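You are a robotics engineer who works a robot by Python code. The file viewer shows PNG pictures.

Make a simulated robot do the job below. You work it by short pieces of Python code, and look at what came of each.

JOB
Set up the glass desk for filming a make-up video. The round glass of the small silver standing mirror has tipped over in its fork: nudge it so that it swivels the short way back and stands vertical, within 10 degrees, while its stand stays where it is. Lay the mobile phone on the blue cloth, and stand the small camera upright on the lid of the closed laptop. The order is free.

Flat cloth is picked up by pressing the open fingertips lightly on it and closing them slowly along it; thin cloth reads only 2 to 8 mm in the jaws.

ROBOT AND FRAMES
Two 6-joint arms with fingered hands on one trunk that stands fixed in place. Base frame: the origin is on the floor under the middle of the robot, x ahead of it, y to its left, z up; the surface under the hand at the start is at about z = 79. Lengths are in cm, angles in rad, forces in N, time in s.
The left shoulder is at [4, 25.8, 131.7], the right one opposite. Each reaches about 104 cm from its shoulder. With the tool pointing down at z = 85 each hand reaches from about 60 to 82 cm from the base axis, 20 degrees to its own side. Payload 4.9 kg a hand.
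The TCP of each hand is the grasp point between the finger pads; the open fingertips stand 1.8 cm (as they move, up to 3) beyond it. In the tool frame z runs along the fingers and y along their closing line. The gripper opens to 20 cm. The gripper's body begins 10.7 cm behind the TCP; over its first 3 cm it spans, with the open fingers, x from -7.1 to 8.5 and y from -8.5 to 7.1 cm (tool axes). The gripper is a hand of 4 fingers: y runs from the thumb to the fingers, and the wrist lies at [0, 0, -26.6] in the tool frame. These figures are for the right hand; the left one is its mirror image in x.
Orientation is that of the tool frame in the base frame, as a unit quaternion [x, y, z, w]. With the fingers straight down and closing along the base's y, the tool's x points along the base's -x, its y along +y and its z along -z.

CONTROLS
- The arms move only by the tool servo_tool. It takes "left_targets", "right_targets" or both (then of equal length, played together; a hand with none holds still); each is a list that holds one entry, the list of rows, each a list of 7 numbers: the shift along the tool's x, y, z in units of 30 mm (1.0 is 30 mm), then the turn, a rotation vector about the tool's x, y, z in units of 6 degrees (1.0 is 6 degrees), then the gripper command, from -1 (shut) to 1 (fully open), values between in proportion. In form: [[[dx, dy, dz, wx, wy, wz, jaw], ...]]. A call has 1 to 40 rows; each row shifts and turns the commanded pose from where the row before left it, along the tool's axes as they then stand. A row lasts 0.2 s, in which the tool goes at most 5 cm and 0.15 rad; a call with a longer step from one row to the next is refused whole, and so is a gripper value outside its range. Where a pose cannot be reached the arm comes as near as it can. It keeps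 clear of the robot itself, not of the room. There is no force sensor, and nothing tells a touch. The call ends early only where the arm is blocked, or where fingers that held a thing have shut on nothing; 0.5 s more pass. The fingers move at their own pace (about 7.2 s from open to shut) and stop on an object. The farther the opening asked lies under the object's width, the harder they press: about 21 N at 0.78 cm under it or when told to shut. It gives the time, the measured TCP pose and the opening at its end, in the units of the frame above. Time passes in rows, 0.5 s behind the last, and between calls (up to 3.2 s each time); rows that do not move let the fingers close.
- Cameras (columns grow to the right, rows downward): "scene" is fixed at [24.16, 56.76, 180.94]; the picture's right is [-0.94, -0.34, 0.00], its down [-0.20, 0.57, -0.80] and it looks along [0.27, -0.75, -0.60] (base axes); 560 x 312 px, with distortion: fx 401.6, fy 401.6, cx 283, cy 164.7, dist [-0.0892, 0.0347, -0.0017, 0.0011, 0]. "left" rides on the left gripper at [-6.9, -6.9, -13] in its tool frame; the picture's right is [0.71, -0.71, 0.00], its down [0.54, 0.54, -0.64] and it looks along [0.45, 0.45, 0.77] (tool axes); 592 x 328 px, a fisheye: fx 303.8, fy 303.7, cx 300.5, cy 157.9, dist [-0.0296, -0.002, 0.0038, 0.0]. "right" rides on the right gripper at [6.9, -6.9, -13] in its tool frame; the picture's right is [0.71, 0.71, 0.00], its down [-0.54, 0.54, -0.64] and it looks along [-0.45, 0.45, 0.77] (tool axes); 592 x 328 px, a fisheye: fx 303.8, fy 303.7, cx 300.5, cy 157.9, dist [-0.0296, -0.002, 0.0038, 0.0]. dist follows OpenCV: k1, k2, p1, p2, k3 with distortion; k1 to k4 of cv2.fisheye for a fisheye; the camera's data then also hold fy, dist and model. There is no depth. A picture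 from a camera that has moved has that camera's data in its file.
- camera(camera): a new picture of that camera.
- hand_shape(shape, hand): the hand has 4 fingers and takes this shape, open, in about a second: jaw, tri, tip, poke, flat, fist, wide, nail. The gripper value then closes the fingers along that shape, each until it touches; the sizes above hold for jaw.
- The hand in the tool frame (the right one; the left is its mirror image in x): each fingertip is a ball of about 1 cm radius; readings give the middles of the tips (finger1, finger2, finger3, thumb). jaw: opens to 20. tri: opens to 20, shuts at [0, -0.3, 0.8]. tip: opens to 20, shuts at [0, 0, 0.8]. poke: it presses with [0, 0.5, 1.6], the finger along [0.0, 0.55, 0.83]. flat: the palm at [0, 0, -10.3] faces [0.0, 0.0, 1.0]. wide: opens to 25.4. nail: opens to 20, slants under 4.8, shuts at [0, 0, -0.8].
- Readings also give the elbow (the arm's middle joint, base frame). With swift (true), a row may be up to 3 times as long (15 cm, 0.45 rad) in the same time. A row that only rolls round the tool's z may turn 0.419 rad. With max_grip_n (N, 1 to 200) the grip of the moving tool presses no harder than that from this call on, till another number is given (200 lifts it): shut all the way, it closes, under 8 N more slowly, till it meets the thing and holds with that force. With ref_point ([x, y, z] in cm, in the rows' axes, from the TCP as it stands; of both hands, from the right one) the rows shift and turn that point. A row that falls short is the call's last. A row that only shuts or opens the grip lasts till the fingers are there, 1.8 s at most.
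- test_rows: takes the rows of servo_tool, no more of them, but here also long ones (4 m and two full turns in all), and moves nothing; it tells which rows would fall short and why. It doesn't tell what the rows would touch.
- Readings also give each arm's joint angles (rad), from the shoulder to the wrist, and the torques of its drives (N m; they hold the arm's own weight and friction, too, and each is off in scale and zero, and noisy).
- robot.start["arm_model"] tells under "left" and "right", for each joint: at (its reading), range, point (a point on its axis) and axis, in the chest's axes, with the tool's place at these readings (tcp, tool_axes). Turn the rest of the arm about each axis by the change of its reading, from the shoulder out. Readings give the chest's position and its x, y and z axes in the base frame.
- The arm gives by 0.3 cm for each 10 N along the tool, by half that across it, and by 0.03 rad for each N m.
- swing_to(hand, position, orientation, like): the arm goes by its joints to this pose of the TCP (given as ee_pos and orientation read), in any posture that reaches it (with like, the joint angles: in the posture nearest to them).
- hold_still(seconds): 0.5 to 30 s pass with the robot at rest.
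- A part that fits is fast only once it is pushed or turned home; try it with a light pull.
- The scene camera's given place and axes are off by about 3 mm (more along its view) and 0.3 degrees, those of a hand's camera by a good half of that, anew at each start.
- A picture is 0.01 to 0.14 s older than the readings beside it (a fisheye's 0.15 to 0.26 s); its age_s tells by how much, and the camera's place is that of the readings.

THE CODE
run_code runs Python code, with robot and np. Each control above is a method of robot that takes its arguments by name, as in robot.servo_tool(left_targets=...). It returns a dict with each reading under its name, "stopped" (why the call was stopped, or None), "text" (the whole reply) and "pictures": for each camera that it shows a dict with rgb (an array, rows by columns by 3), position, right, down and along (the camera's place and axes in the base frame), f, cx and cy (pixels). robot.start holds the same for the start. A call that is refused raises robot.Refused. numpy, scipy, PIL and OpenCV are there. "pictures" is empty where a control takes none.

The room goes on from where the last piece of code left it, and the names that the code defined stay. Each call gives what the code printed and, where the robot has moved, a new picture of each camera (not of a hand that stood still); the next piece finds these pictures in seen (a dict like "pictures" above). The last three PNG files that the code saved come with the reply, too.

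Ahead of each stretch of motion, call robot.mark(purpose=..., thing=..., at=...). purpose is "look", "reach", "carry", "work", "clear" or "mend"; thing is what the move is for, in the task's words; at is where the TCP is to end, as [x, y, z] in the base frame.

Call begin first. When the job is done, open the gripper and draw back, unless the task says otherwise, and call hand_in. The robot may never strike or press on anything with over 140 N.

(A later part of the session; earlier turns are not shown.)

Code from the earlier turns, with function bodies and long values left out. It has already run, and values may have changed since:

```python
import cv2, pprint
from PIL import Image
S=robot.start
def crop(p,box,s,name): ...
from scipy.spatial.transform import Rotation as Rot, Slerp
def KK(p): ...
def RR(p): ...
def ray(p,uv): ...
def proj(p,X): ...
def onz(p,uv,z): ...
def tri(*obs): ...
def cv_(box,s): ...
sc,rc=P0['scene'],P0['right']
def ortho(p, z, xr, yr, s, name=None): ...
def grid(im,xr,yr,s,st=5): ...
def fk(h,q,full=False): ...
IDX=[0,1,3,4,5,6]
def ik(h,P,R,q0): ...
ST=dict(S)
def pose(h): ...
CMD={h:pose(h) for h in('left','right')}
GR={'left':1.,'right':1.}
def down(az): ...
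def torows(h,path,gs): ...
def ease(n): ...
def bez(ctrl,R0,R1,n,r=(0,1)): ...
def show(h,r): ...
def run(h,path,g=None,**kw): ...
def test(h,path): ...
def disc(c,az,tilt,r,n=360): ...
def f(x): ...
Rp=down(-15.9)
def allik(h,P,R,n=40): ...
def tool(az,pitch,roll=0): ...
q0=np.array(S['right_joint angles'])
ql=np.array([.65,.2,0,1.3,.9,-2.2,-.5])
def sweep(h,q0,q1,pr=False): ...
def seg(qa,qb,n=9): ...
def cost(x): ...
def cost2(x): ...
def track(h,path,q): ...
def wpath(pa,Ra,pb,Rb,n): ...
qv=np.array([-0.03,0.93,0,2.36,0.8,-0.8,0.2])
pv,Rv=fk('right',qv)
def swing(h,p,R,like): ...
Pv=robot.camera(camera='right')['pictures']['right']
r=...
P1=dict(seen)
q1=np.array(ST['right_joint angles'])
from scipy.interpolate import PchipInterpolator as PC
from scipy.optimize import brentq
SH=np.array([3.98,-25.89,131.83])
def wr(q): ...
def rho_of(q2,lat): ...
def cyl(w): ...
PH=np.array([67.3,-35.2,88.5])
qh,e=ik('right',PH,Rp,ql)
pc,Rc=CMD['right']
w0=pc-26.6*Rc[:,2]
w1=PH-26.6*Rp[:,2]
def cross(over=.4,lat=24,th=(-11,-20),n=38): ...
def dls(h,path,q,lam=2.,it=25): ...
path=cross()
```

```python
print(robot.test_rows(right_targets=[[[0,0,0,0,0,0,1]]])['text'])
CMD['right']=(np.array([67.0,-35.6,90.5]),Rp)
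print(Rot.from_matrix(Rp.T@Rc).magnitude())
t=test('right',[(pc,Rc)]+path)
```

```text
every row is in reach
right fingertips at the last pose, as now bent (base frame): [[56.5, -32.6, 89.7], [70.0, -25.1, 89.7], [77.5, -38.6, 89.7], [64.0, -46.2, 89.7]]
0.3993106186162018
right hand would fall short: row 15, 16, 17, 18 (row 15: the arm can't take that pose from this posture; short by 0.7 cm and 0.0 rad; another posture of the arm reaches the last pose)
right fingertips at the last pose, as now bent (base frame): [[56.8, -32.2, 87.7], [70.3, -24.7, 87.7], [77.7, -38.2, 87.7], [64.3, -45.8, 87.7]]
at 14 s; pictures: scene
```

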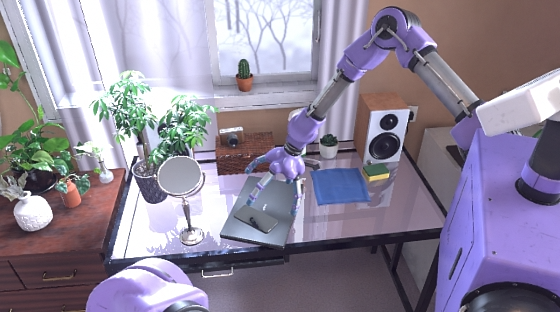

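```python
for ov in(.3,.2,.1,0,-.15,-.3):
    pa=cross(over=ov);print(ov,robot.test_rows(right_targets=[torows('right',[(pc,Rc)]+pa,[1]*39)])['text'].split('\n')[0])
# which posture does the tester start from? (tool down and 12 cm higher is out of reach elbow-down only; 20 cm to the right is fine for both)
for P in([67,-35.6,89.5],[67,-30,86]):
    print(P,robot.test_rows(right_targets=[torows('right',[(np.array(P),Rp)],[1])])['text'].split('\n')[0])
```

```text
0.3 right hand would fall short: row 15, 16, 17, 18 (row 15: the arm can't take that pose from this posture; short by 0.6 cm and 0.0 rad; another posture of the arm reaches the last pose)
0.2 right hand would fall short: row 16, 17 (row 16: the arm can't take that pose from this posture; short by 0.8 cm and 0.0 rad; another posture of the arm reaches the last pose)
0.1 every row is in reach
0 every row is in reach
-0.15 every row is in reach
-0.3 every row is in reach
[67, -35.6, 89.5] every row is in reach
[67, -30, 86] every row is in reach
at 14 s; pictures: scene
```

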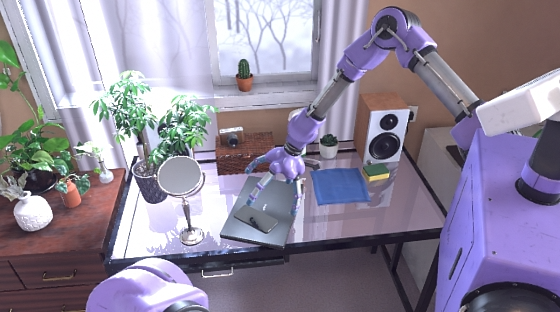

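```python
pa=cross(over=.1)
robot.mark(purpose='mend',thing='mobile phone (bring the elbow down to reach it)',at=[float(v) for v in pa[18][0]])
r=run('right',pa[:19],swift=True);print(r['text'][:300])
```

```text
stopped None t 17.7
  ee_pos [51.21, -47.17, 96.31]
  orientation [0.158, 0.976, 0.074, 0.134]
  grip_width 20.0
  fingertips [[10.87, 0.02, 0.77], [-0.03, 10.86, 0.85], [-10.9, -0.01, 0.8], [0.04, -11.0, 0.78]]
  joint angles [-0.255, 1.583, 0.0, 1.99, 1.778, -1.21, -0.476]
  joint torques [12.65, 19.49, -1.36, 0.25, -0.16, 0.45, -0.03]
  elbow [7.48, -63.28, 131.48]
  err [0.76 0.16 2.88] [ 0.35 -0.37 -0.03]
time_s: 17.7
left_ee_pos: [44.34, 40.53, 120.12]
left_orientation: [0.0, 1.0, 0.0, 0.0]
left_grip_width: 19.98
left_shape: jaw
left_fingertips: [[-10.96, 0.0, 0.85], [-0.05, 11.05, 0.77], [10.92, -0.02, 0.8], [-0.06, -10.99, 0.86]]
left_joint angles: [-0.024, 2.395, 0.0, 2.054, -1.222, 1.419, -1.63]
at 18 s; pictures: scene, right
```

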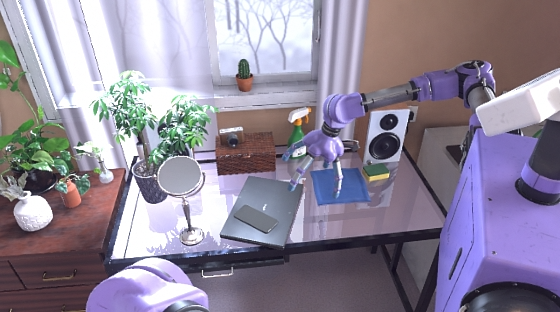

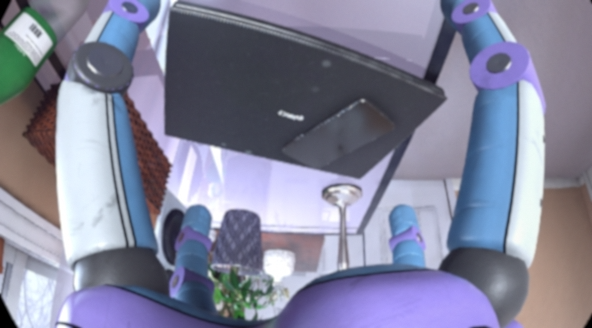

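```python
P2=dict(seen);print(r['text'][-700:]);print({k:v for k,v in r.items() if k not in S})
import re
def cmdpos(h):
    t=robot.test_rows(**{h+'_targets':[[[0,0,0,0,0,0,GR[h]]]]})['text'];print(t)
    T=np.array(eval(re.search(h+r' fingertips.*?: (\[\[.*?\]\])',t).group(1)));L=np.array(ST[h+'_fingertips'])
    R=Rot.align_vectors(T-T.mean(0),L-L.mean(0))[0].as_matrix();return T.mean(0)-R@L.mean(0),R
print(cmdpos('right'));print([p for p,_ in pa[12:19]])
```

```text
-47.17, 96.31]
right_orientation: [0.158, 0.976, 0.074, 0.134]
right_grip_width: 20.0
right_shape: jaw
right_fingertips: [[10.87, 0.02, 0.77], [-0.03, 10.86, 0.85], [-10.9, -0.01, 0.8], [0.04, -11.0, 0.78]]
right_joint angles: [-0.255, 1.583, 0.0, 1.99, 1.778, -1.21, -0.476]
right_joint torques: [12.65, 19.49, -1.36, 0.25, -0.16, 0.45, -0.03]
right_elbow: [7.48, -63.28, 131.48]
right hand out of reach, approached as far as the arm can: row 16 (row 16: the arm can't take that pose from this posture; short by 0.8 cm and 0.0 rad)
right joints allow a turn about the tool's z of: [3.491, -2.443]
chest position: [-0.02, -0.09, 131.83]
chest axes: [[1.0, 0.0, 0.0], [0.0, 1.0, 0.0], [0.0, 0.0, 1.0]]
{'right hand out of reach, approached as far as the arm can': "row 16 (row 16: the arm can't take that pose from this posture; short by 0.8 cm and 0.0 rad)", "right joints allow a turn about the tool's z of": [3.491, -2.443]}
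every row is in reach
right fingertips at the last pose, as now bent (base frame): [[41.5, -43.5, 92.9], [54.7, -36.9, 97.5], [61.5, -50.7, 98.1], [48.3, -57.4, 93.5]]
(array([ 51.28, -47.17,  96.27]), array([[-0.91,  0.29,  0.29],
       [ 0.33,  0.94,  0.1 ],
       [-0.24,  0.19, -0.95]]))
[array([ 51.79, -47.24,  97.6 ]), array([ 51.42, -47.26,  96.99]), array([ 51.09, -47.27,  96.31]), array([ 50.85, -47.29,  95.58]), array([ 50.65, -47.3 ,  94.83]), array([ 50.5 , -47.31,  94.11]), array([ 50.45, -47.33,  93.43])]
at 18 s; pictures: scene
```

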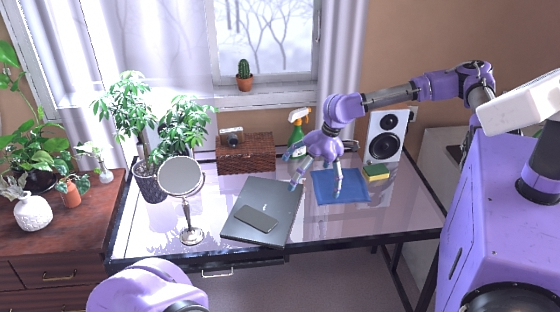

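```python
CMD['right']=pose('right');pc,Rc=CMD['right'];r0,t0,l0=cyl(pc-26.6*Rc[:,2]);print(r0,t0,l0,rho_of(np.pi/2,l0))
def wp(rho,th,l,R): a=np.radians(th);return (SH+[rho*np.cos(a),-l,rho*np.sin(a)]+26.6*R[:,2],R)
pa=[wp(r0+dr,t0-dt,l0,Rc) for dr,dt in[(0,1),(0,2.3),(0,3.6),(.02,4.9),(.08,6.1),(.2,7.1),(.4,7.8)]]
print(dls('right',pa,ST['right_joint angles']));t=test('right',pa)
if 'every row' in t['text']:
    robot.mark(purpose='mend',thing='mobile phone (bring the elbow down to reach it)',at=[float(v) for v in pa[-1][0]])
    r=run('right',pa);print({k:v for k,v in r.items() if k not in S})
```

```text
40.939748034172446 -14.376984619997875 23.993329044169066 40.90790816073832
[[ -0.27   1.57   0.     1.99   1.75  -1.2   -0.47   0.04  51.03 -47.17  95.62]
 [ -0.26   1.52   0.     1.99   1.73  -1.23  -0.47   0.02  50.77 -47.17  94.73]
 [ -0.28   1.5    0.     1.99   1.7   -1.22  -0.47   0.    50.49 -47.17  93.84]
 [ -0.29   1.49   0.     1.99   1.68  -1.21  -0.47   0.    50.22 -47.17  92.95]
 [ -0.29   1.46   0.     1.99   1.66  -1.22  -0.47   0.    49.98 -47.17  92.13]
 [ -0.29   1.42   0.     1.99   1.64  -1.25  -0.48   0.    49.84 -47.17  91.41]
 [ -0.27   1.37   0.     1.98   1.62  -1.29  -0.48   0.    49.83 -47.17  90.87]]
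every row is in reach
right fingertips at the last pose, as now bent (base frame): [[40.2, -43.6, 87.5], [53.3, -36.9, 92.0], [60.1, -50.7, 92.6], [46.9, -57.5, 88.1]]
stopped None t 19.5
  ee_pos [49.93, -47.04, 90.94]
  orientation [0.157, 0.976, 0.075, 0.133]
  grip_width 20.0
  fingertips [[10.87, 0.02, 0.77], [-0.03, 10.86, 0.85], [-10.9, -0.01, 0.8], [0.04, -11.0, 0.78]]
  joint angles [-0.257, 1.354, 0.0, 1.979, 1.621, -1.312, -0.475]
  joint torques [11.19, 19.33, -0.9, 2.98, -0.1, 0.55, -0.06]
  elbow [5.0, -62.26, 122.96]
  err [0.1  0.13 0.07] [0.11 0.09 0.14]
{"right joints allow a turn about the tool's z of": [3.491, -2.443]}
at 20 s; pictures: scene, right
```

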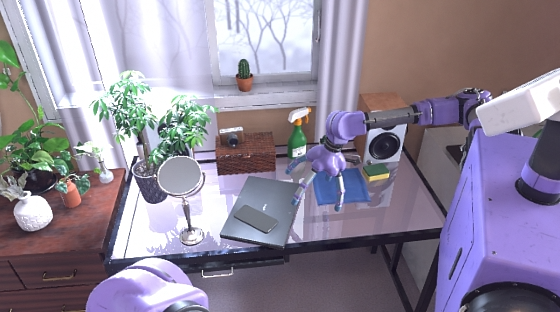

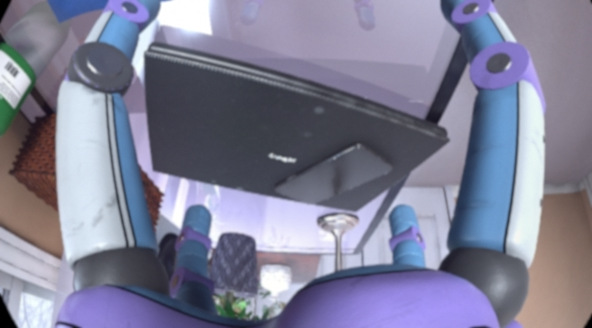

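```python
P3=dict(seen)
def blob(p,X,w,h):
    u,v=np.round(proj(p,X)[0]).astype(int);g=np.asarray(p['rgb']).astype(float).mean(2)[v-h:v+h+1,u-w:u+w+1];g=np.clip(g-np.median(g)-25,0,None)
    yy,xx=np.mgrid[v-h:v+h+1,u-w:u+w+1];return np.array([(g*xx).sum(),(g*yy).sum()])/g.sum()
L=[66.6,-42,80.5]
ob=[(p,blob(p,L,w,h)) for p,w,h in[(sc,4,6),(rc,10,6),(P1['right'],26,13),(P2['right'],17,9),(P3['right'],18,8)]]
print(tri(*ob));print(tri(*ob[1:]));print(tri(*ob[2:]))
xr,yr=(53,80),(-47,-23)
ims=[]
for p in(P1['right'],P2['right'],P3['right']):
    i=ortho(p,81.1,xr,yr,24).astype(float);m=np.median(i);ims.append(grid(np.clip((i-m)*4+110,0,255).astype('uint8'),xr,yr,24))
Image.fromarray(np.hstack(ims)).save('a.png');crop(P3['right'],(130,30,460,240),5,'b.png')
```

```text
(array([ 66.64, -41.7 ,  80.78]), [array([0.36, 0.1 ]), array([0.4 , 0.55]), array([-0.13,  0.46]), array([-0.27,  0.82]), array([-0.57, -1.45])])
(array([ 66.23, -41.83,  81.17]), [array([ 0.2 , -0.16]), array([-0.16, -0.24]), array([0.01, 1.  ]), array([-0.42, -0.59])])
(array([ 66.09, -41.86,  81.27]), [array([ 0.01, -0.68]), array([0.2 , 0.92]), array([-0.25, -0.49])])
at 20 s; pictures: a.png, b.png
```

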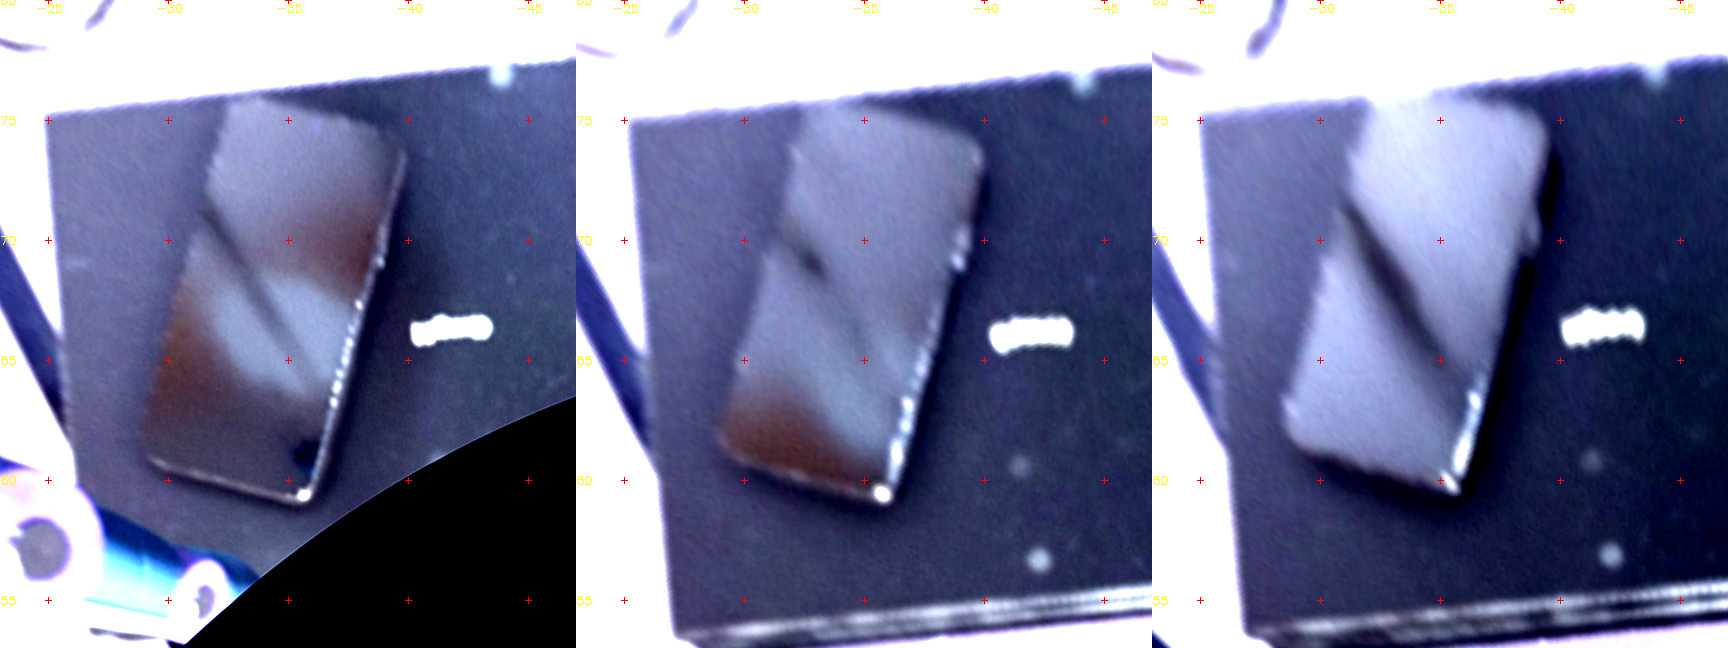

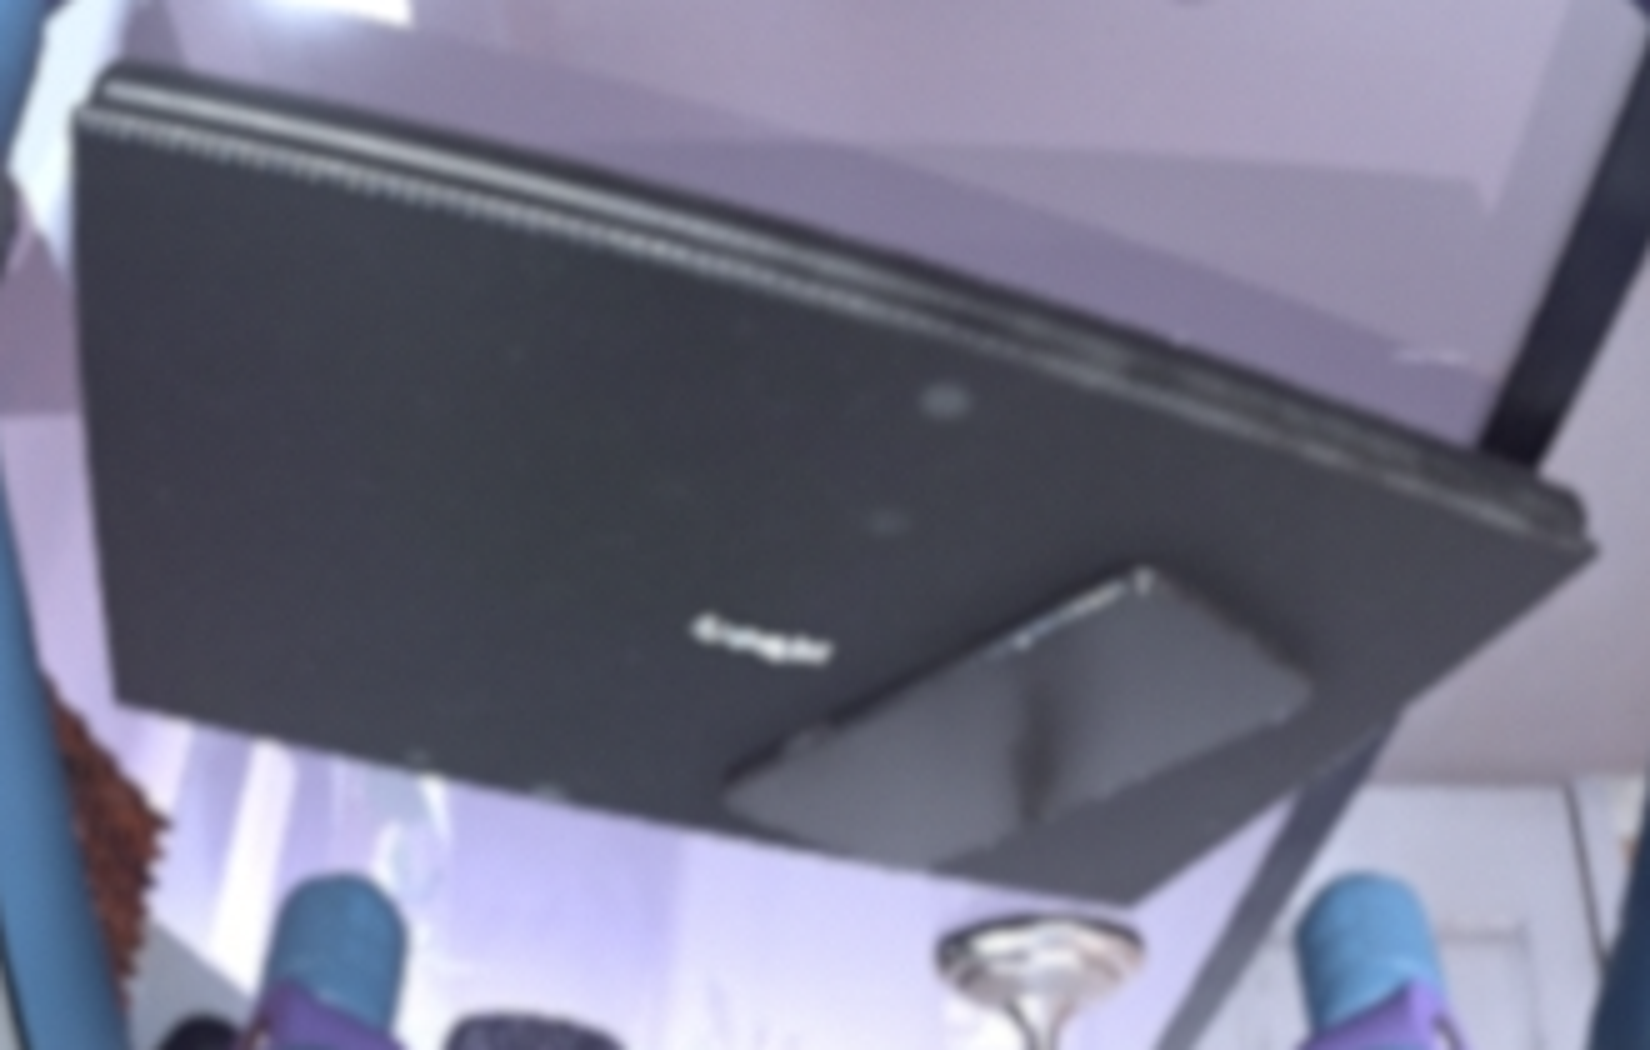

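```python
G=lambda w: w/10-1
pc,Rc=CMD['right'];pa=bez([pc,[52,-46.5,89.5],[66.8,-34.9,91.5],[66.8,-34.9,86.5]],Rc,Rp,16,(.1,.95))
print(dls('right',pa,ST['right_joint angles'])[::3]);t=test('right',pa)
if 'every row' in t['text']:
    robot.mark(purpose='reach',thing='mobile phone',at=[66.8,-34.9,83.0])
    r=run('right',pa,G(17));print({k:v for k,v in r.items() if k not in S})
```

```text
[[ -0.24   1.32   0.     1.98   1.61  -1.34  -0.47   0.    50.03 -47.1   90.77]
 [  0.01   0.93   0.     1.91   1.55  -1.8   -0.41   0.    52.96 -45.27  90.34]
 [  0.26   0.57   0.     1.76   1.48  -2.27  -0.32   0.    57.5  -42.    90.15]
 [  0.45   0.34   0.     1.57   1.36  -2.49  -0.29   0.    61.95 -38.65  89.73]
 [  0.6    0.2    0.     1.33   1.16  -2.49  -0.36   0.    65.99 -35.53  88.23]
 [  0.62   0.17   0.     1.26   1.07  -2.41  -0.43   0.    66.8  -34.9   86.5 ]]
every row is in reach
right fingertips at the last pose, as now bent (base frame): [[56.4, -32.0, 85.5], [69.8, -24.5, 85.5], [77.3, -38.0, 85.5], [63.8, -45.6, 85.6]]
stopped None t 23.0
  ee_pos [66.7, -34.93, 86.32]
  orientation [0.136, 0.991, -0.003, -0.001]
  grip_width 16.85
  fingertips [[9.52, 0.03, 0.81], [0.02, 9.36, 0.83], [-9.43, 0.03, 0.77], [0.02, -9.5, 0.8]]
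  joint angles [0.623, 0.169, 0.0, 1.257, 1.059, -2.416, -0.433]
  joint torques [25.85, 4.17, -1.22, 11.45, -0.12, 0.17, -0.17]
  elbow [28.15, -31.96, 103.68]
  err [-0.1  -0.03 -0.18] [-0.32  0.16  0.27]
{"right joints allow a turn about the tool's z of": [3.316, -2.443]}
at 23 s; pictures: scene, right
```

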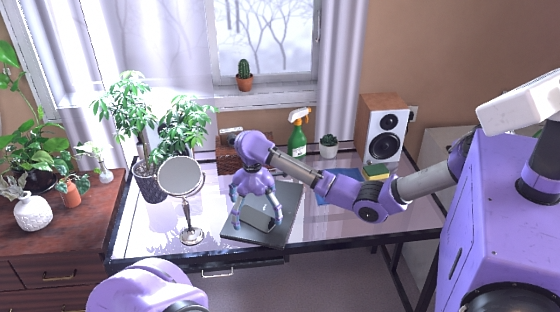

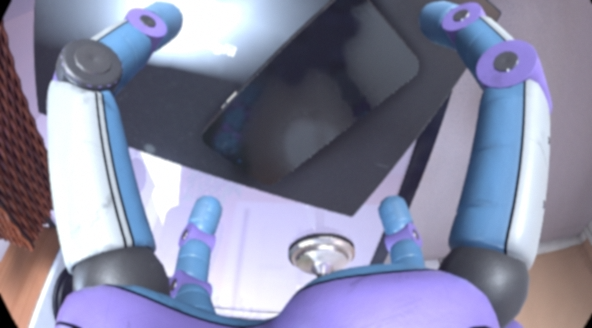

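```python
P4=dict(seen)
def corner(p,X,w=4):
    g=cv2.cvtColor(np.asarray(p['rgb']).astype('uint8'),cv2.COLOR_RGB2GRAY);return cv2.cornerSubPix(g,proj(p,X).astype('float32').reshape(1,1,2),(w,w),(-1,-1),(3,40,.01)).ravel()
HP=[rc,P1['right'],P2['right'],P3['right'],P4['right']]
ob=[(p,corner(p,[75.2,-25,81.1],5)) for p in HP];print(tri(*ob));print(tri(*ob[1:]))
def blob2(p,X,w,th=6):
    u,v=np.round(proj(p,X)[0]).astype(int);g=np.asarray(p['rgb']).astype(float).mean(2)[v-w:v+w+1,u-w:u+w+1];g=np.clip(g-np.median(g)-th,0,None)
    yy,xx=np.mgrid[v-w:v+w+1,u-w:u+w+1];return np.array([(g*xx).sum(),(g*yy).sum()])/g.sum()
xr,yr=(56,80),(-47,-23)
ims=[]
def rect(c,az,l,w):
    a=np.radians(az);u=np.array([np.cos(a),np.sin(a)]);v=np.array([-u[1],u[0]]);return np.array([c+s*l/2*u+t*w/2*v for s,t in[(1,1),(1,-1),(-1,-1),(-1,1)]])
for p in(P1['right'],P3['right'],P4['right']):
    i=ortho(p,81.9,xr,yr,26).astype(float);m=np.median(i[200:450,200:400]);i=grid(np.clip((i-m)*3+130,0,255).astype('uint8'),xr,yr,26)
    q=rect(np.array([66.9,-34.9]),-15.9,14.7,7.1);cv2.polylines(i,[np.c_[(yr[1]-q[:,1])*26,(xr[1]-q[:,0])*26].round().astype('int32')],True,(0,255,0),1);ims.append(i)
Image.fromarray(np.hstack(ims)).save('a.png');crop(P4['right'],(100,0,500,300),4,'b.png')
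```

```text
(array([ 75.64, -24.71,  81.01]), [array([0.07, 0.06]), array([-1.72, -0.12]), array([3.29, 0.19]), array([-0.17,  0.74]), array([-3.67, -1.44])])
(array([ 75.81, -24.57,  80.9 ]), [array([-1.73, -0.1 ]), array([3.34, 0.18]), array([-0.1 ,  0.58]), array([-3.63, -0.99])])
at 23 s; pictures: a.png, b.png
```

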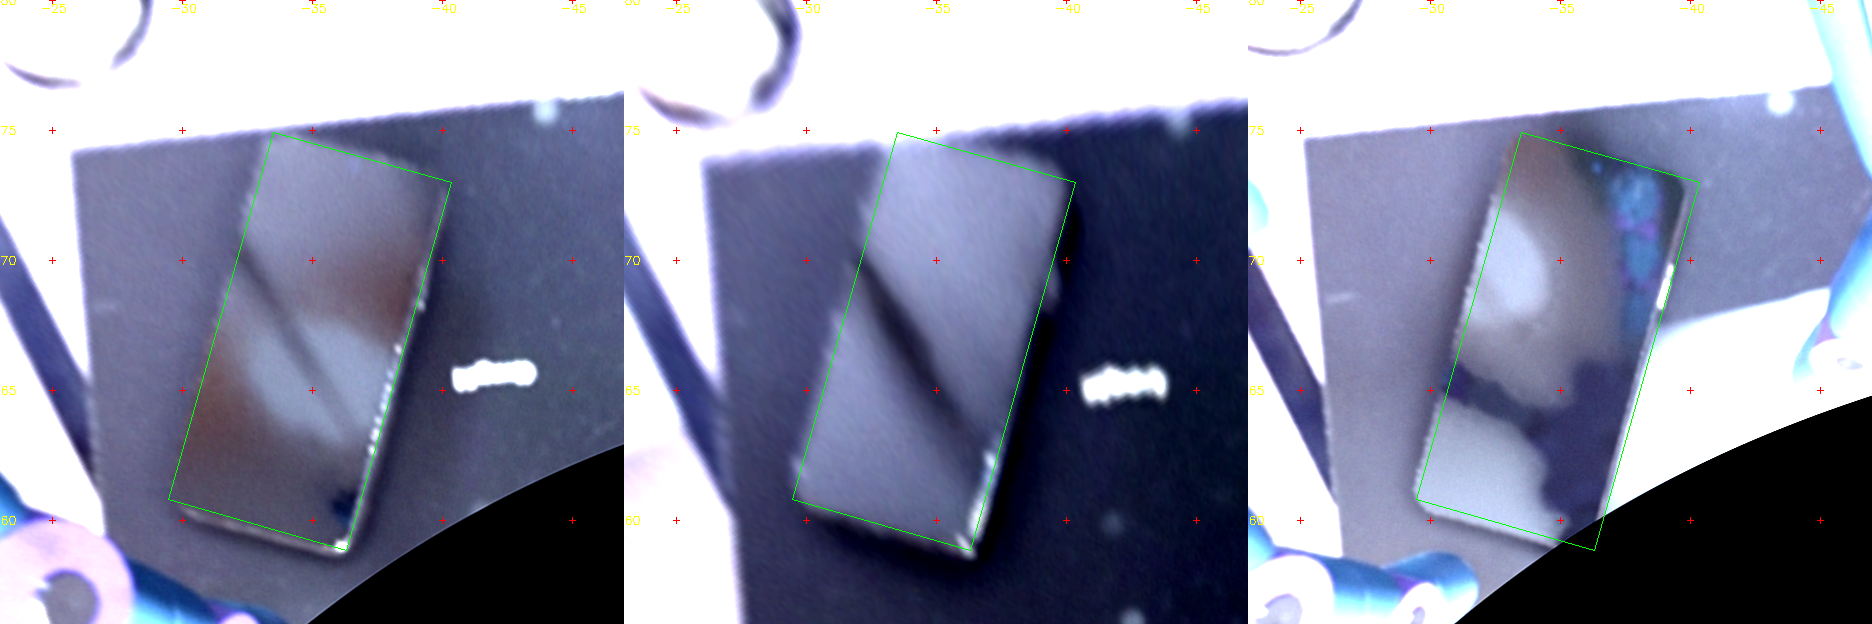

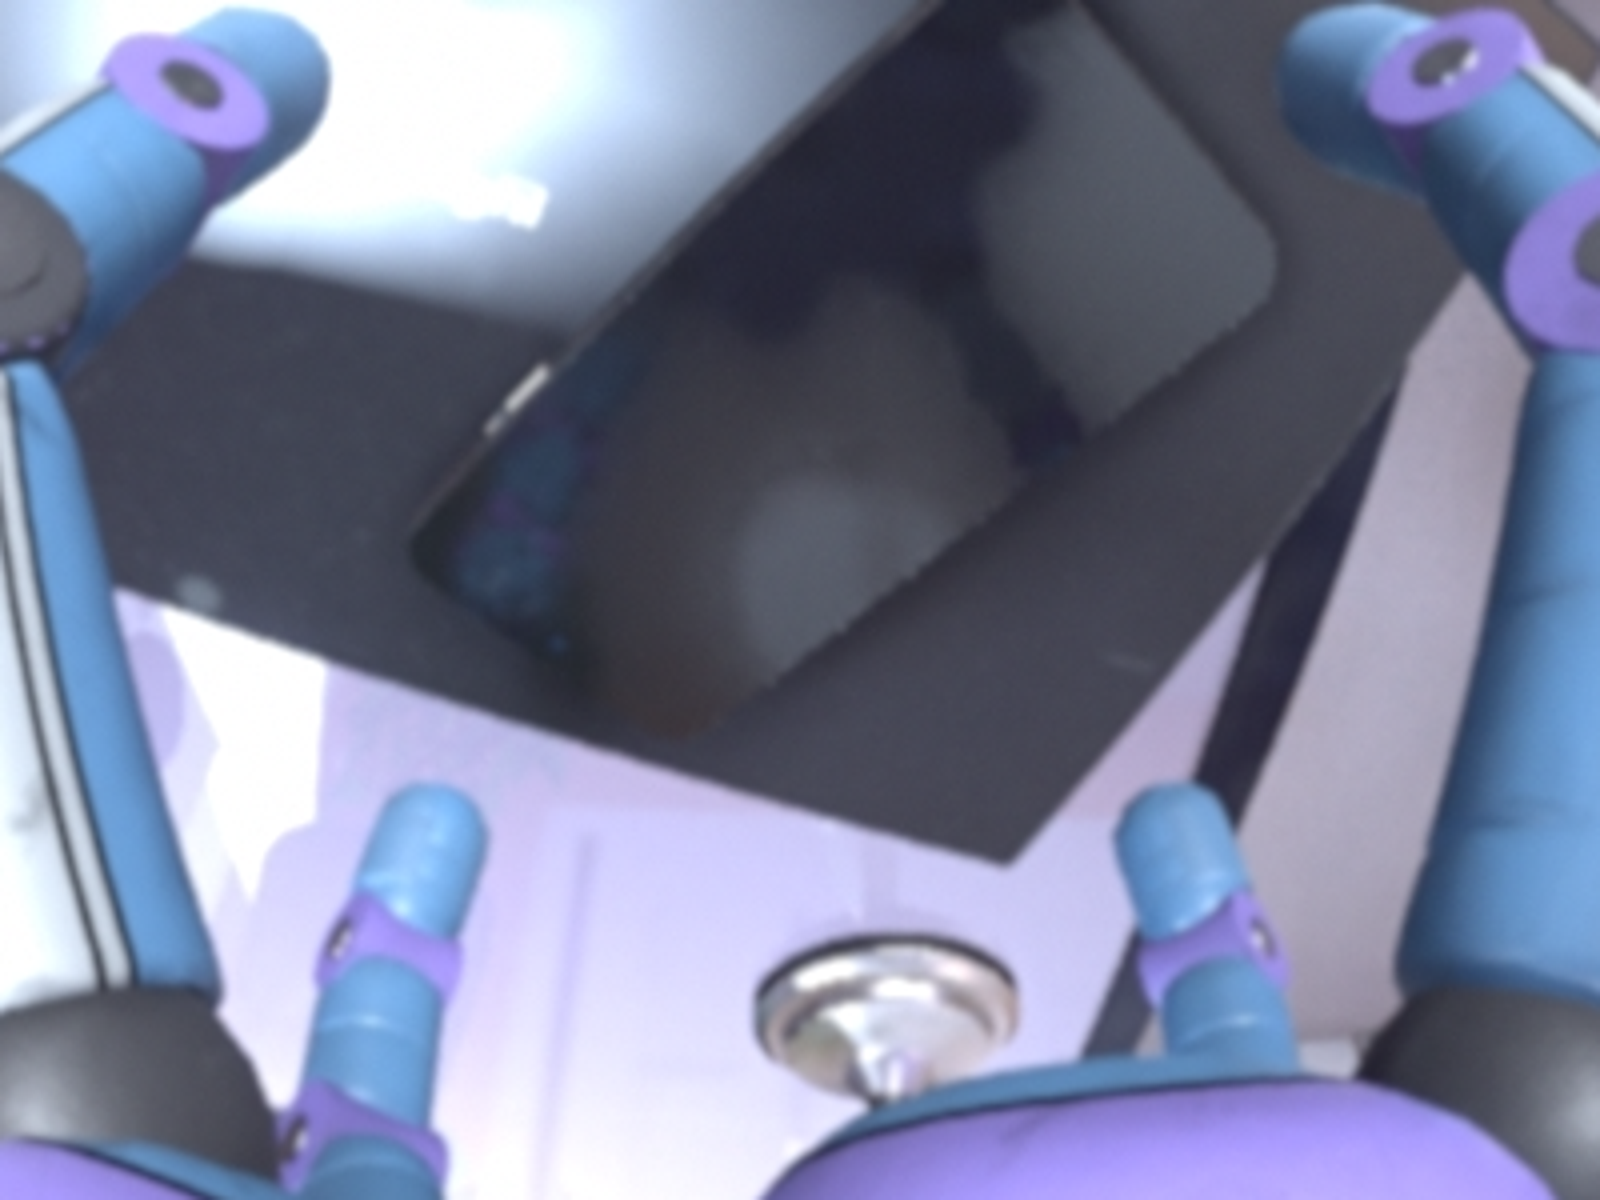

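```python
c1=cv_((0,0),3);c3=cv_((130,30),5);c4=cv_((100,0),4)
print(tri((P1['right'],c1(1143,445)),(P3['right'],c3(1135,905)),(P4['right'],c4(1010,866))))
print(tri((P1['right'],c1(668,328)),(P3['right'],c3(548,793)),(P4['right'],c4(197,594))))
print(tri((P1['right'],c1(1210,360)),(P4['right'],c4(1132,661))))
robot.mark(purpose='reach',thing='mobile phone',at=[66.8,-34.75,83.0])
r=run('right',bez([CMD['right'][0],[66.9,-34.72,83.12]],Rp,Rp,6),G(16.2))
```

```text
(array([ 75.9 , -24.05,  80.69]), [array([0.1 , 0.34]), array([ 0.39, -0.06]), array([-0.8 , -0.24])])
(array([ 77.22, -43.84,  80.91]), [array([0.06, 0.3 ]), array([ 0.6 , -0.56]), array([-1.2 ,  0.41])])
(array([ 69.1 , -26.09,  81.07]), [array([1.93, 0.27]), array([-2.53, -0.08])])
stopped None t 24.5
  ee_pos [66.97, -34.66, 83.13]
  orientation [0.138, 0.99, -0.002, -0.001]
  grip_width 15.9
  fingertips [[9.04, 0.0, 0.93], [0.09, 9.11, 0.81], [-9.12, 0.04, 0.76], [-0.02, -9.09, 0.82]]
  joint angles [0.609, 0.162, 0.0, 1.199, 0.965, -2.288, -0.524]
  joint torques [23.81, 4.07, -1.41, 9.97, -0.03, -0.02, -0.13]
  elbow [27.48, -31.74, 103.57]
  err [0.07 0.06 0.01] [-0.21  0.15  0.03]
at 25 s; pictures: scene, right
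```

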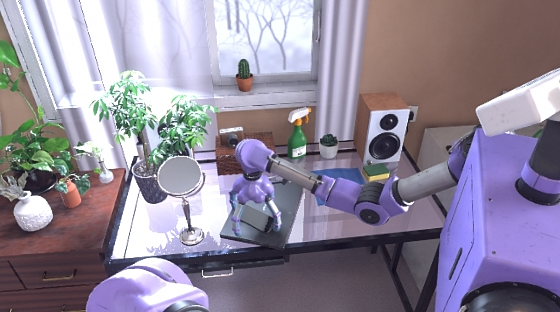

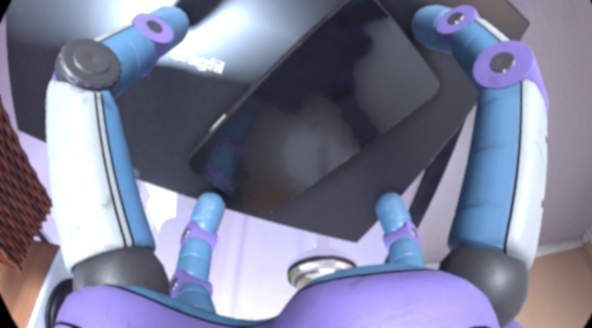

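```python
P5=dict(seen)
im=np.asarray(P5['right']['rgb']).astype(float);im=np.clip((im-30)*2.6,0,255)
crop({'rgb':im},(130,0,480,250),5,'a.png')
crop(P5['scene'],(210,170,310,255),12,'b.png')
def ncc(pa,pb,z,xr,yr):
    a=ortho(pa,z,xr,yr,20).astype('float32').mean(2);b=ortho(pb,z,xr,yr,20).astype('float32').mean(2)
    a-=cv2.GaussianBlur(a,(0,0),6);b-=cv2.GaussianBlur(b,(0,0),6);return (a*b).sum()/np.sqrt((a*a).sum()*(b*b).sum())
zs=np.arange(80.2,82,.05)
for n,p in(('1',P1),('2',P2),('3',P3)):
    v=[ncc(p['right'],P5['right'],z,(65,68),(-43,-39.8)) for z in zs];print(n,zs[np.argmax(v)],max(v))
```

```text
1 81.09999999999995 0.6574836
2 80.74999999999997 0.6771843
3 81.19999999999995 0.60177314
at 25 s; pictures: a.png, b.png
```

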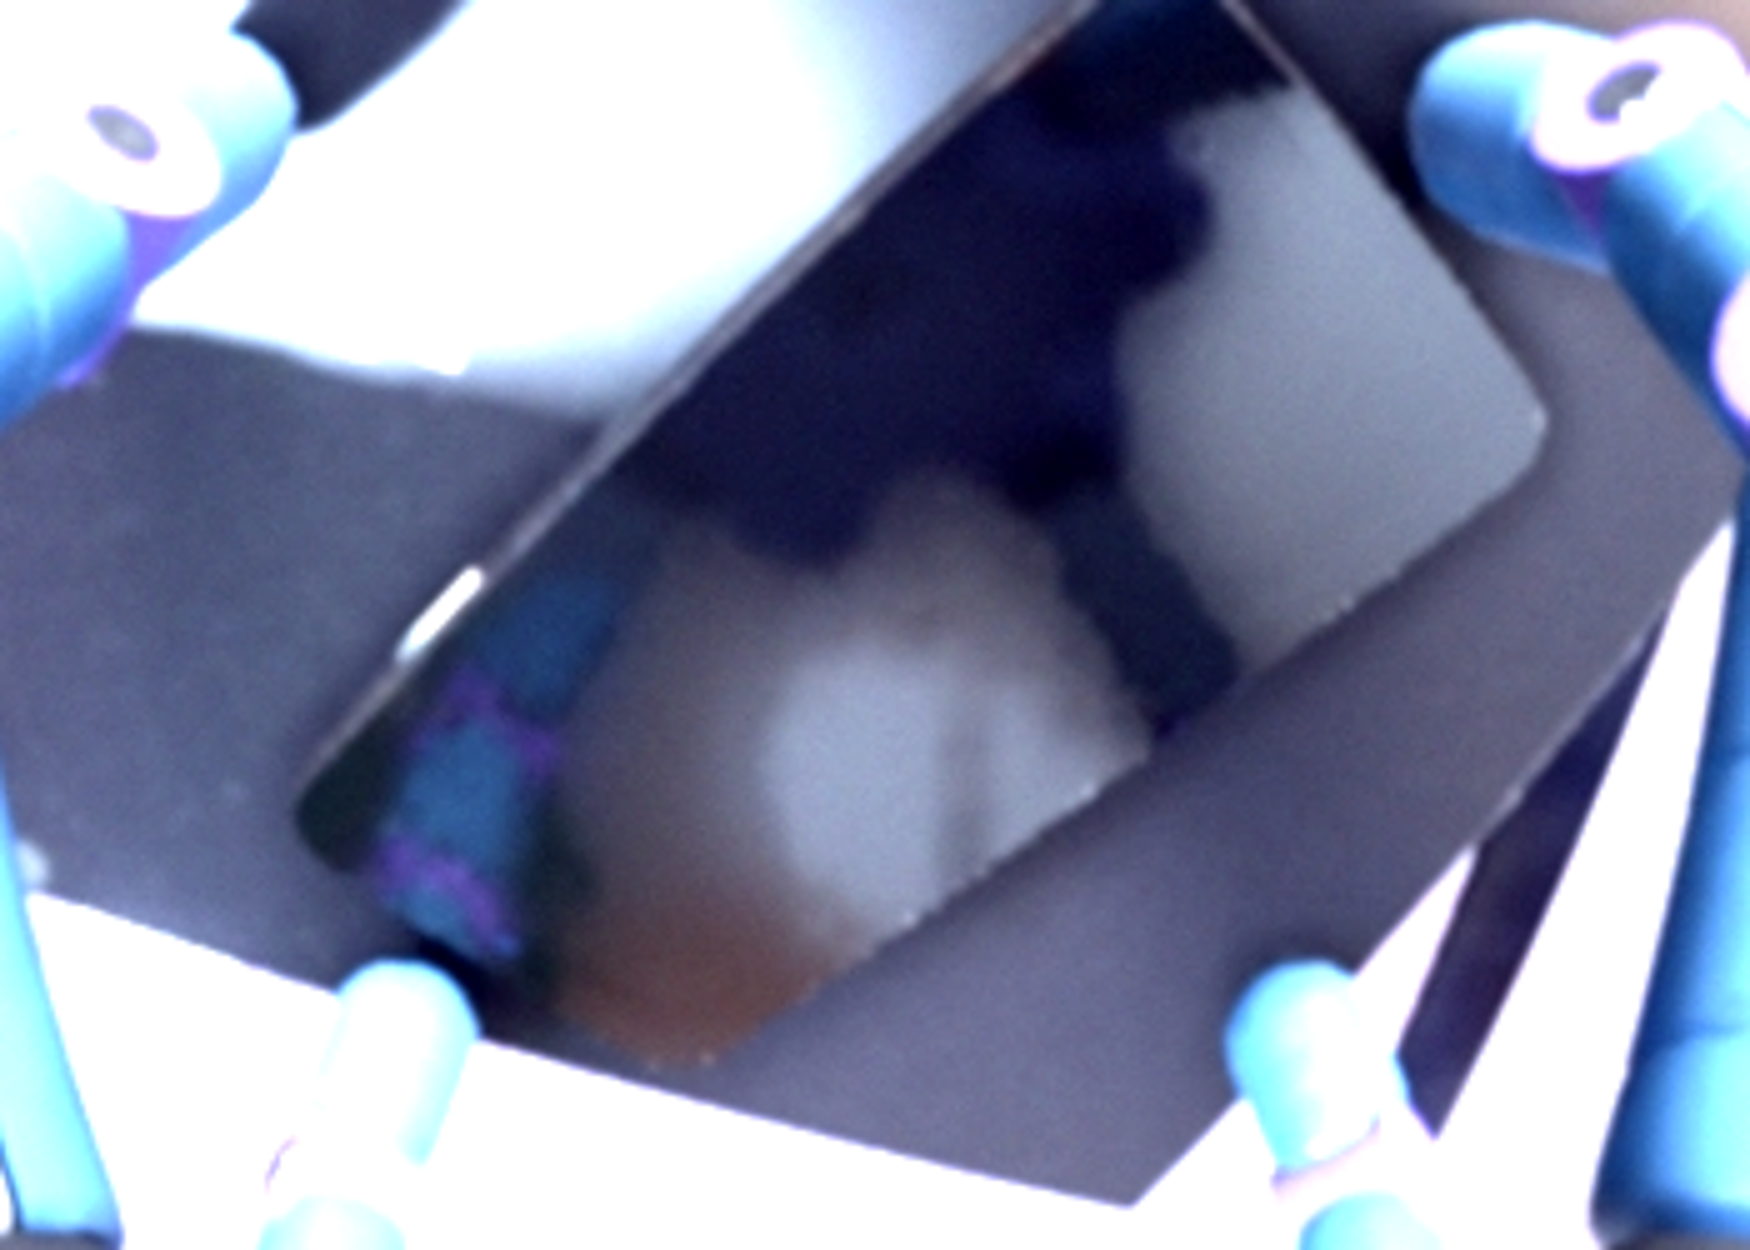

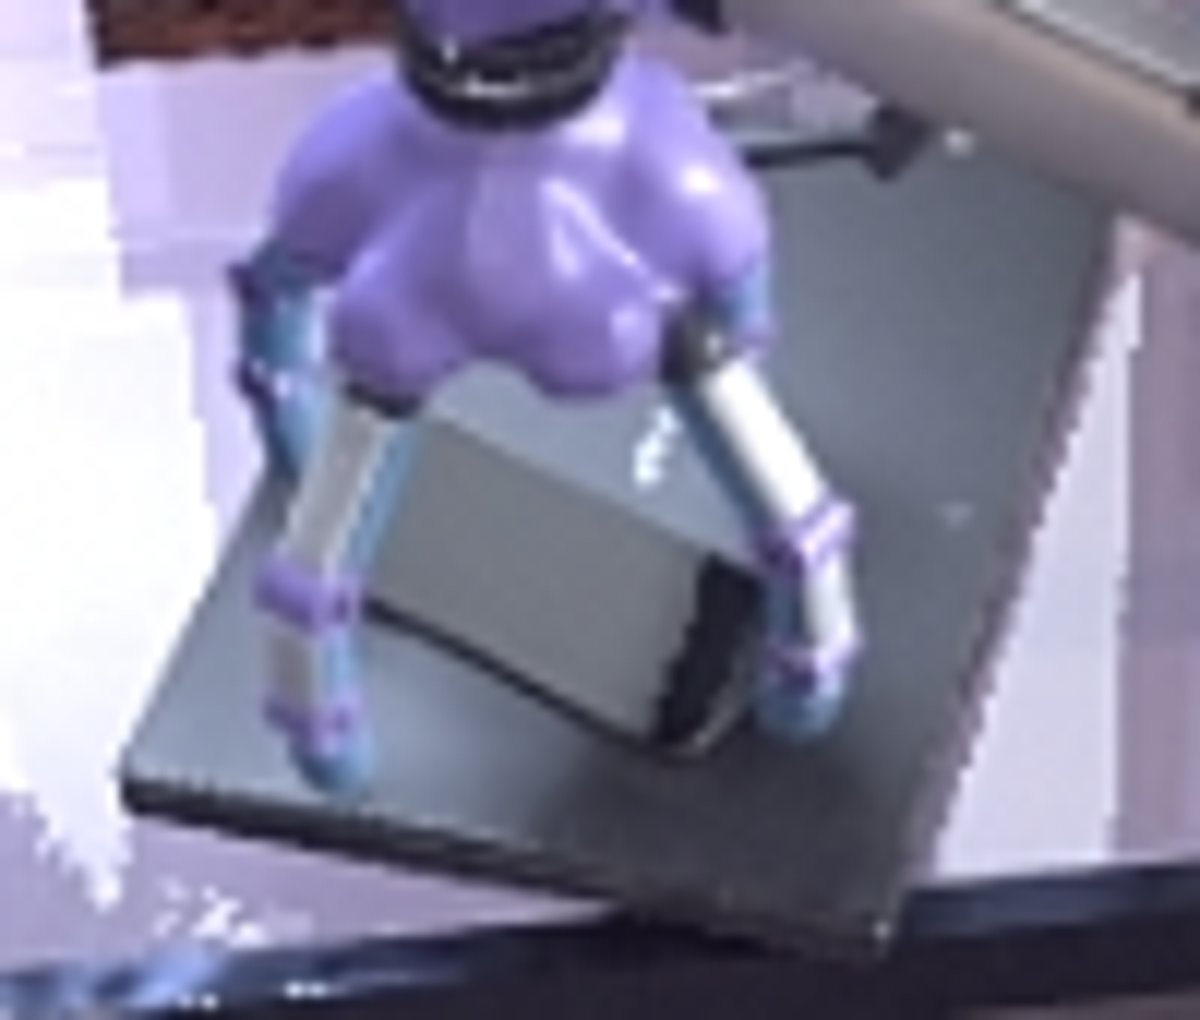

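```python
r=run('right',bez([CMD['right'][0],[66.85,-34.76,82.76]],Rp,Rp,2))
```

```text
stopped None t 25.4
  ee_pos [67.09, -34.73, 83.18]
  orientation [0.136, 0.991, 0.002, 0.0]
  grip_width 16.12
  fingertips [[9.11, 0.06, 0.79], [0.13, 9.12, 0.86], [-9.02, -0.06, 0.8], [-0.02, -9.09, 0.82]]
  joint angles [0.609, 0.166, 0.0, 1.197, 0.97, -2.278, -0.531]
  joint torques [19.88, 3.34, -1.02, 7.67, -0.18, -0.03, -0.01]
  elbow [27.89, -32.0, 103.79]
  err [0.24 0.03 0.42] [ 0.23 -0.03  0.27]
at 25 s; pictures: scene
```

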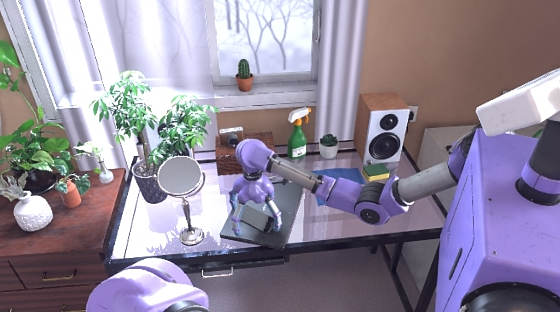

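```python
p=np.array([66.8,-34.76,83.02])
r=run('right',[(p,Rp)]*4,-1,max_grip_n=12)
```

```text
stopped None t 26.8
  ee_pos [67.0, -34.86, 83.18]
  orientation [0.138, 0.99, 0.0, 0.001]
  grip_width 14.91
  fingertips [[8.6, -0.02, 0.86], [-0.06, 7.88, 0.82], [-8.4, -0.04, 0.88], [0.0, -8.8, 0.83]]
  joint angles [0.604, 0.166, 0.0, 1.208, 0.972, -2.286, -0.525]
  joint torques [22.93, 4.13, -0.83, 9.46, -0.38, -0.11, -0.08]
  elbow [27.56, -31.7, 103.34]
  err [ 0.2  -0.1   0.16] [-0.02 -0.11  0.03]
at 27 s; pictures: scene, right
```

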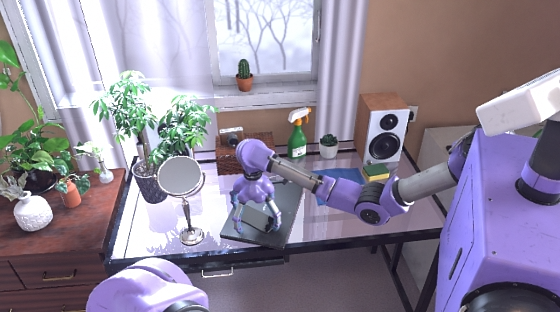

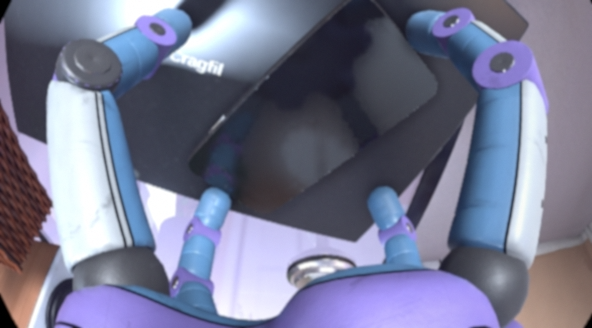

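```python
r=robot.camera(camera='right');print(r['text'])
```

```text
taken
at 29 s; pictures: none, as the robot has not moved
```

```python
r=robot.hold_still(seconds=.5);ST.update(r);show('right',r);print({k:v for k,v in r.items() if k not in S})
p=robot.camera(camera='right')['pictures']['right'];crop(p,(100,0,500,300),3,'a.png')
```

```text
stopped None t 31.4
  ee_pos [67.01, -34.87, 83.17]
  orientation [0.136, 0.991, -0.003, 0.001]
  grip_width 11.99
  fingertips [[8.39, -0.02, 0.86], [0.02, 4.43, 0.44], [-8.1, 0.01, 0.78], [-0.04, -6.81, 0.74]]
  joint angles [0.606, 0.162, 0.0, 1.206, 0.965, -2.286, -0.525]
  joint torques [22.3, 3.88, -1.25, 9.3, -0.27, -0.05, -0.08]
  elbow [27.49, -31.68, 103.17]
{}
at 32 s; pictures: scene, right, a.png
```

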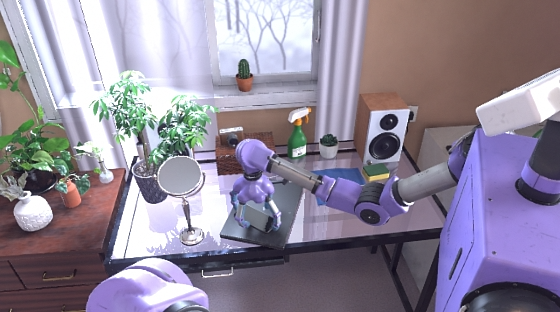

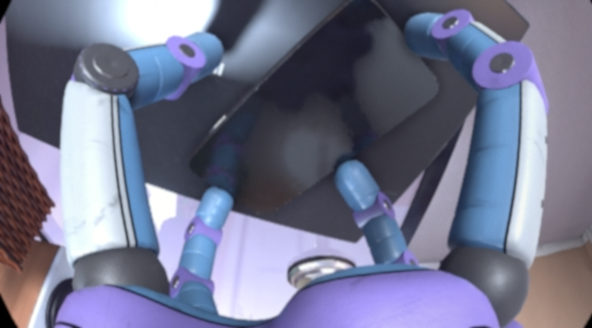

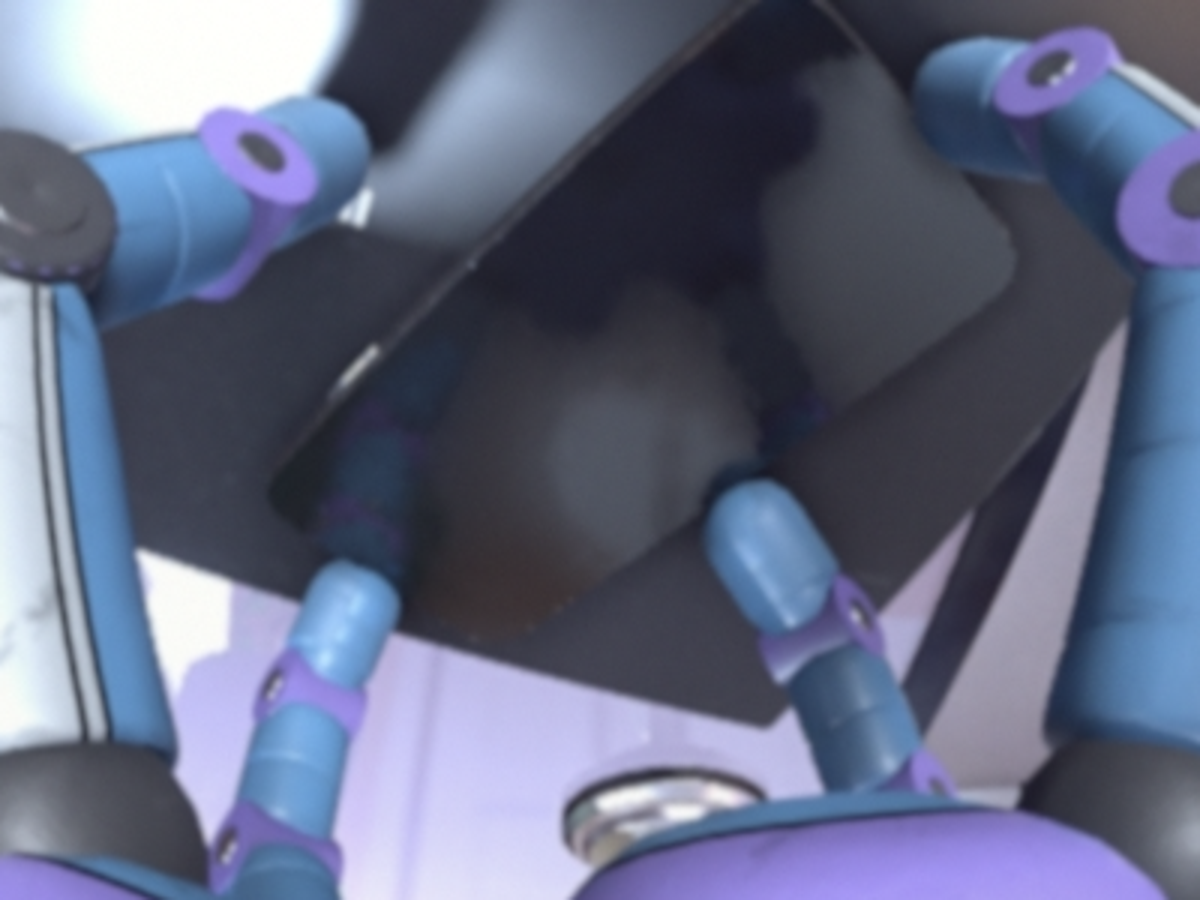

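```python
p=np.array([66.85,-34.78,83.14])
r=run('right',[(p,Rp)]*4,-1)
```

```text
stopped None t 34.5
  ee_pos [67.02, -34.89, 83.18]
  orientation [0.136, 0.991, -0.003, 0.001]
  grip_width 11.99
  fingertips [[8.39, 0.19, 0.75], [0.02, 4.43, 0.44], [-8.1, 0.01, 0.78], [-0.04, -6.81, 0.74]]
  joint angles [0.606, 0.164, 0.0, 1.206, 0.965, -2.286, -0.525]
  joint torques [23.52, 4.26, -1.04, 9.54, -0.27, -0.06, -0.11]
  elbow [27.49, -31.68, 103.17]
  err [ 0.17 -0.11  0.04] [-0.36 -0.07  0.27]
at 35 s; pictures: scene
```

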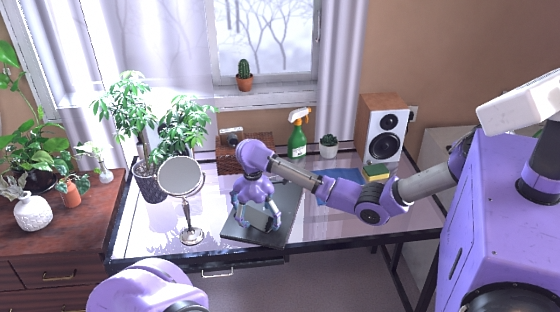

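```python
robot.mark(purpose='carry',thing='mobile phone',at=[44.5,-65,81.3])
p=np.array([66.9,-34.8,83.55])
r=run('right',bez([CMD['right'][0],p],Rp,Rp,3)+[(p,Rp)]*3,-1)
p=robot.camera(camera='right')['pictures']['right'];crop(p,(100,0,500,300),3,'a.png')
```

```text
stopped None t 36.4
  ee_pos [66.99, -34.88, 83.89]
  orientation [0.136, 0.991, -0.004, 0.0]
  grip_width 10.48
  fingertips [[7.56, -0.01, 0.89], [0.02, 3.54, 0.33], [-7.21, 0.02, 0.84], [0.0, -5.8, 0.74]]
  joint angles [0.611, 0.166, 0.0, 1.213, 0.979, -2.309, -0.513]
  joint torques [20.98, 3.46, -1.24, 8.5, -0.05, 0.09, 0.03]
  elbow [28.13, -32.0, 103.31]
  err [ 0.09 -0.08  0.34] [-0.45  0.06  0.27]
at 37 s; pictures: scene, right, a.png
```

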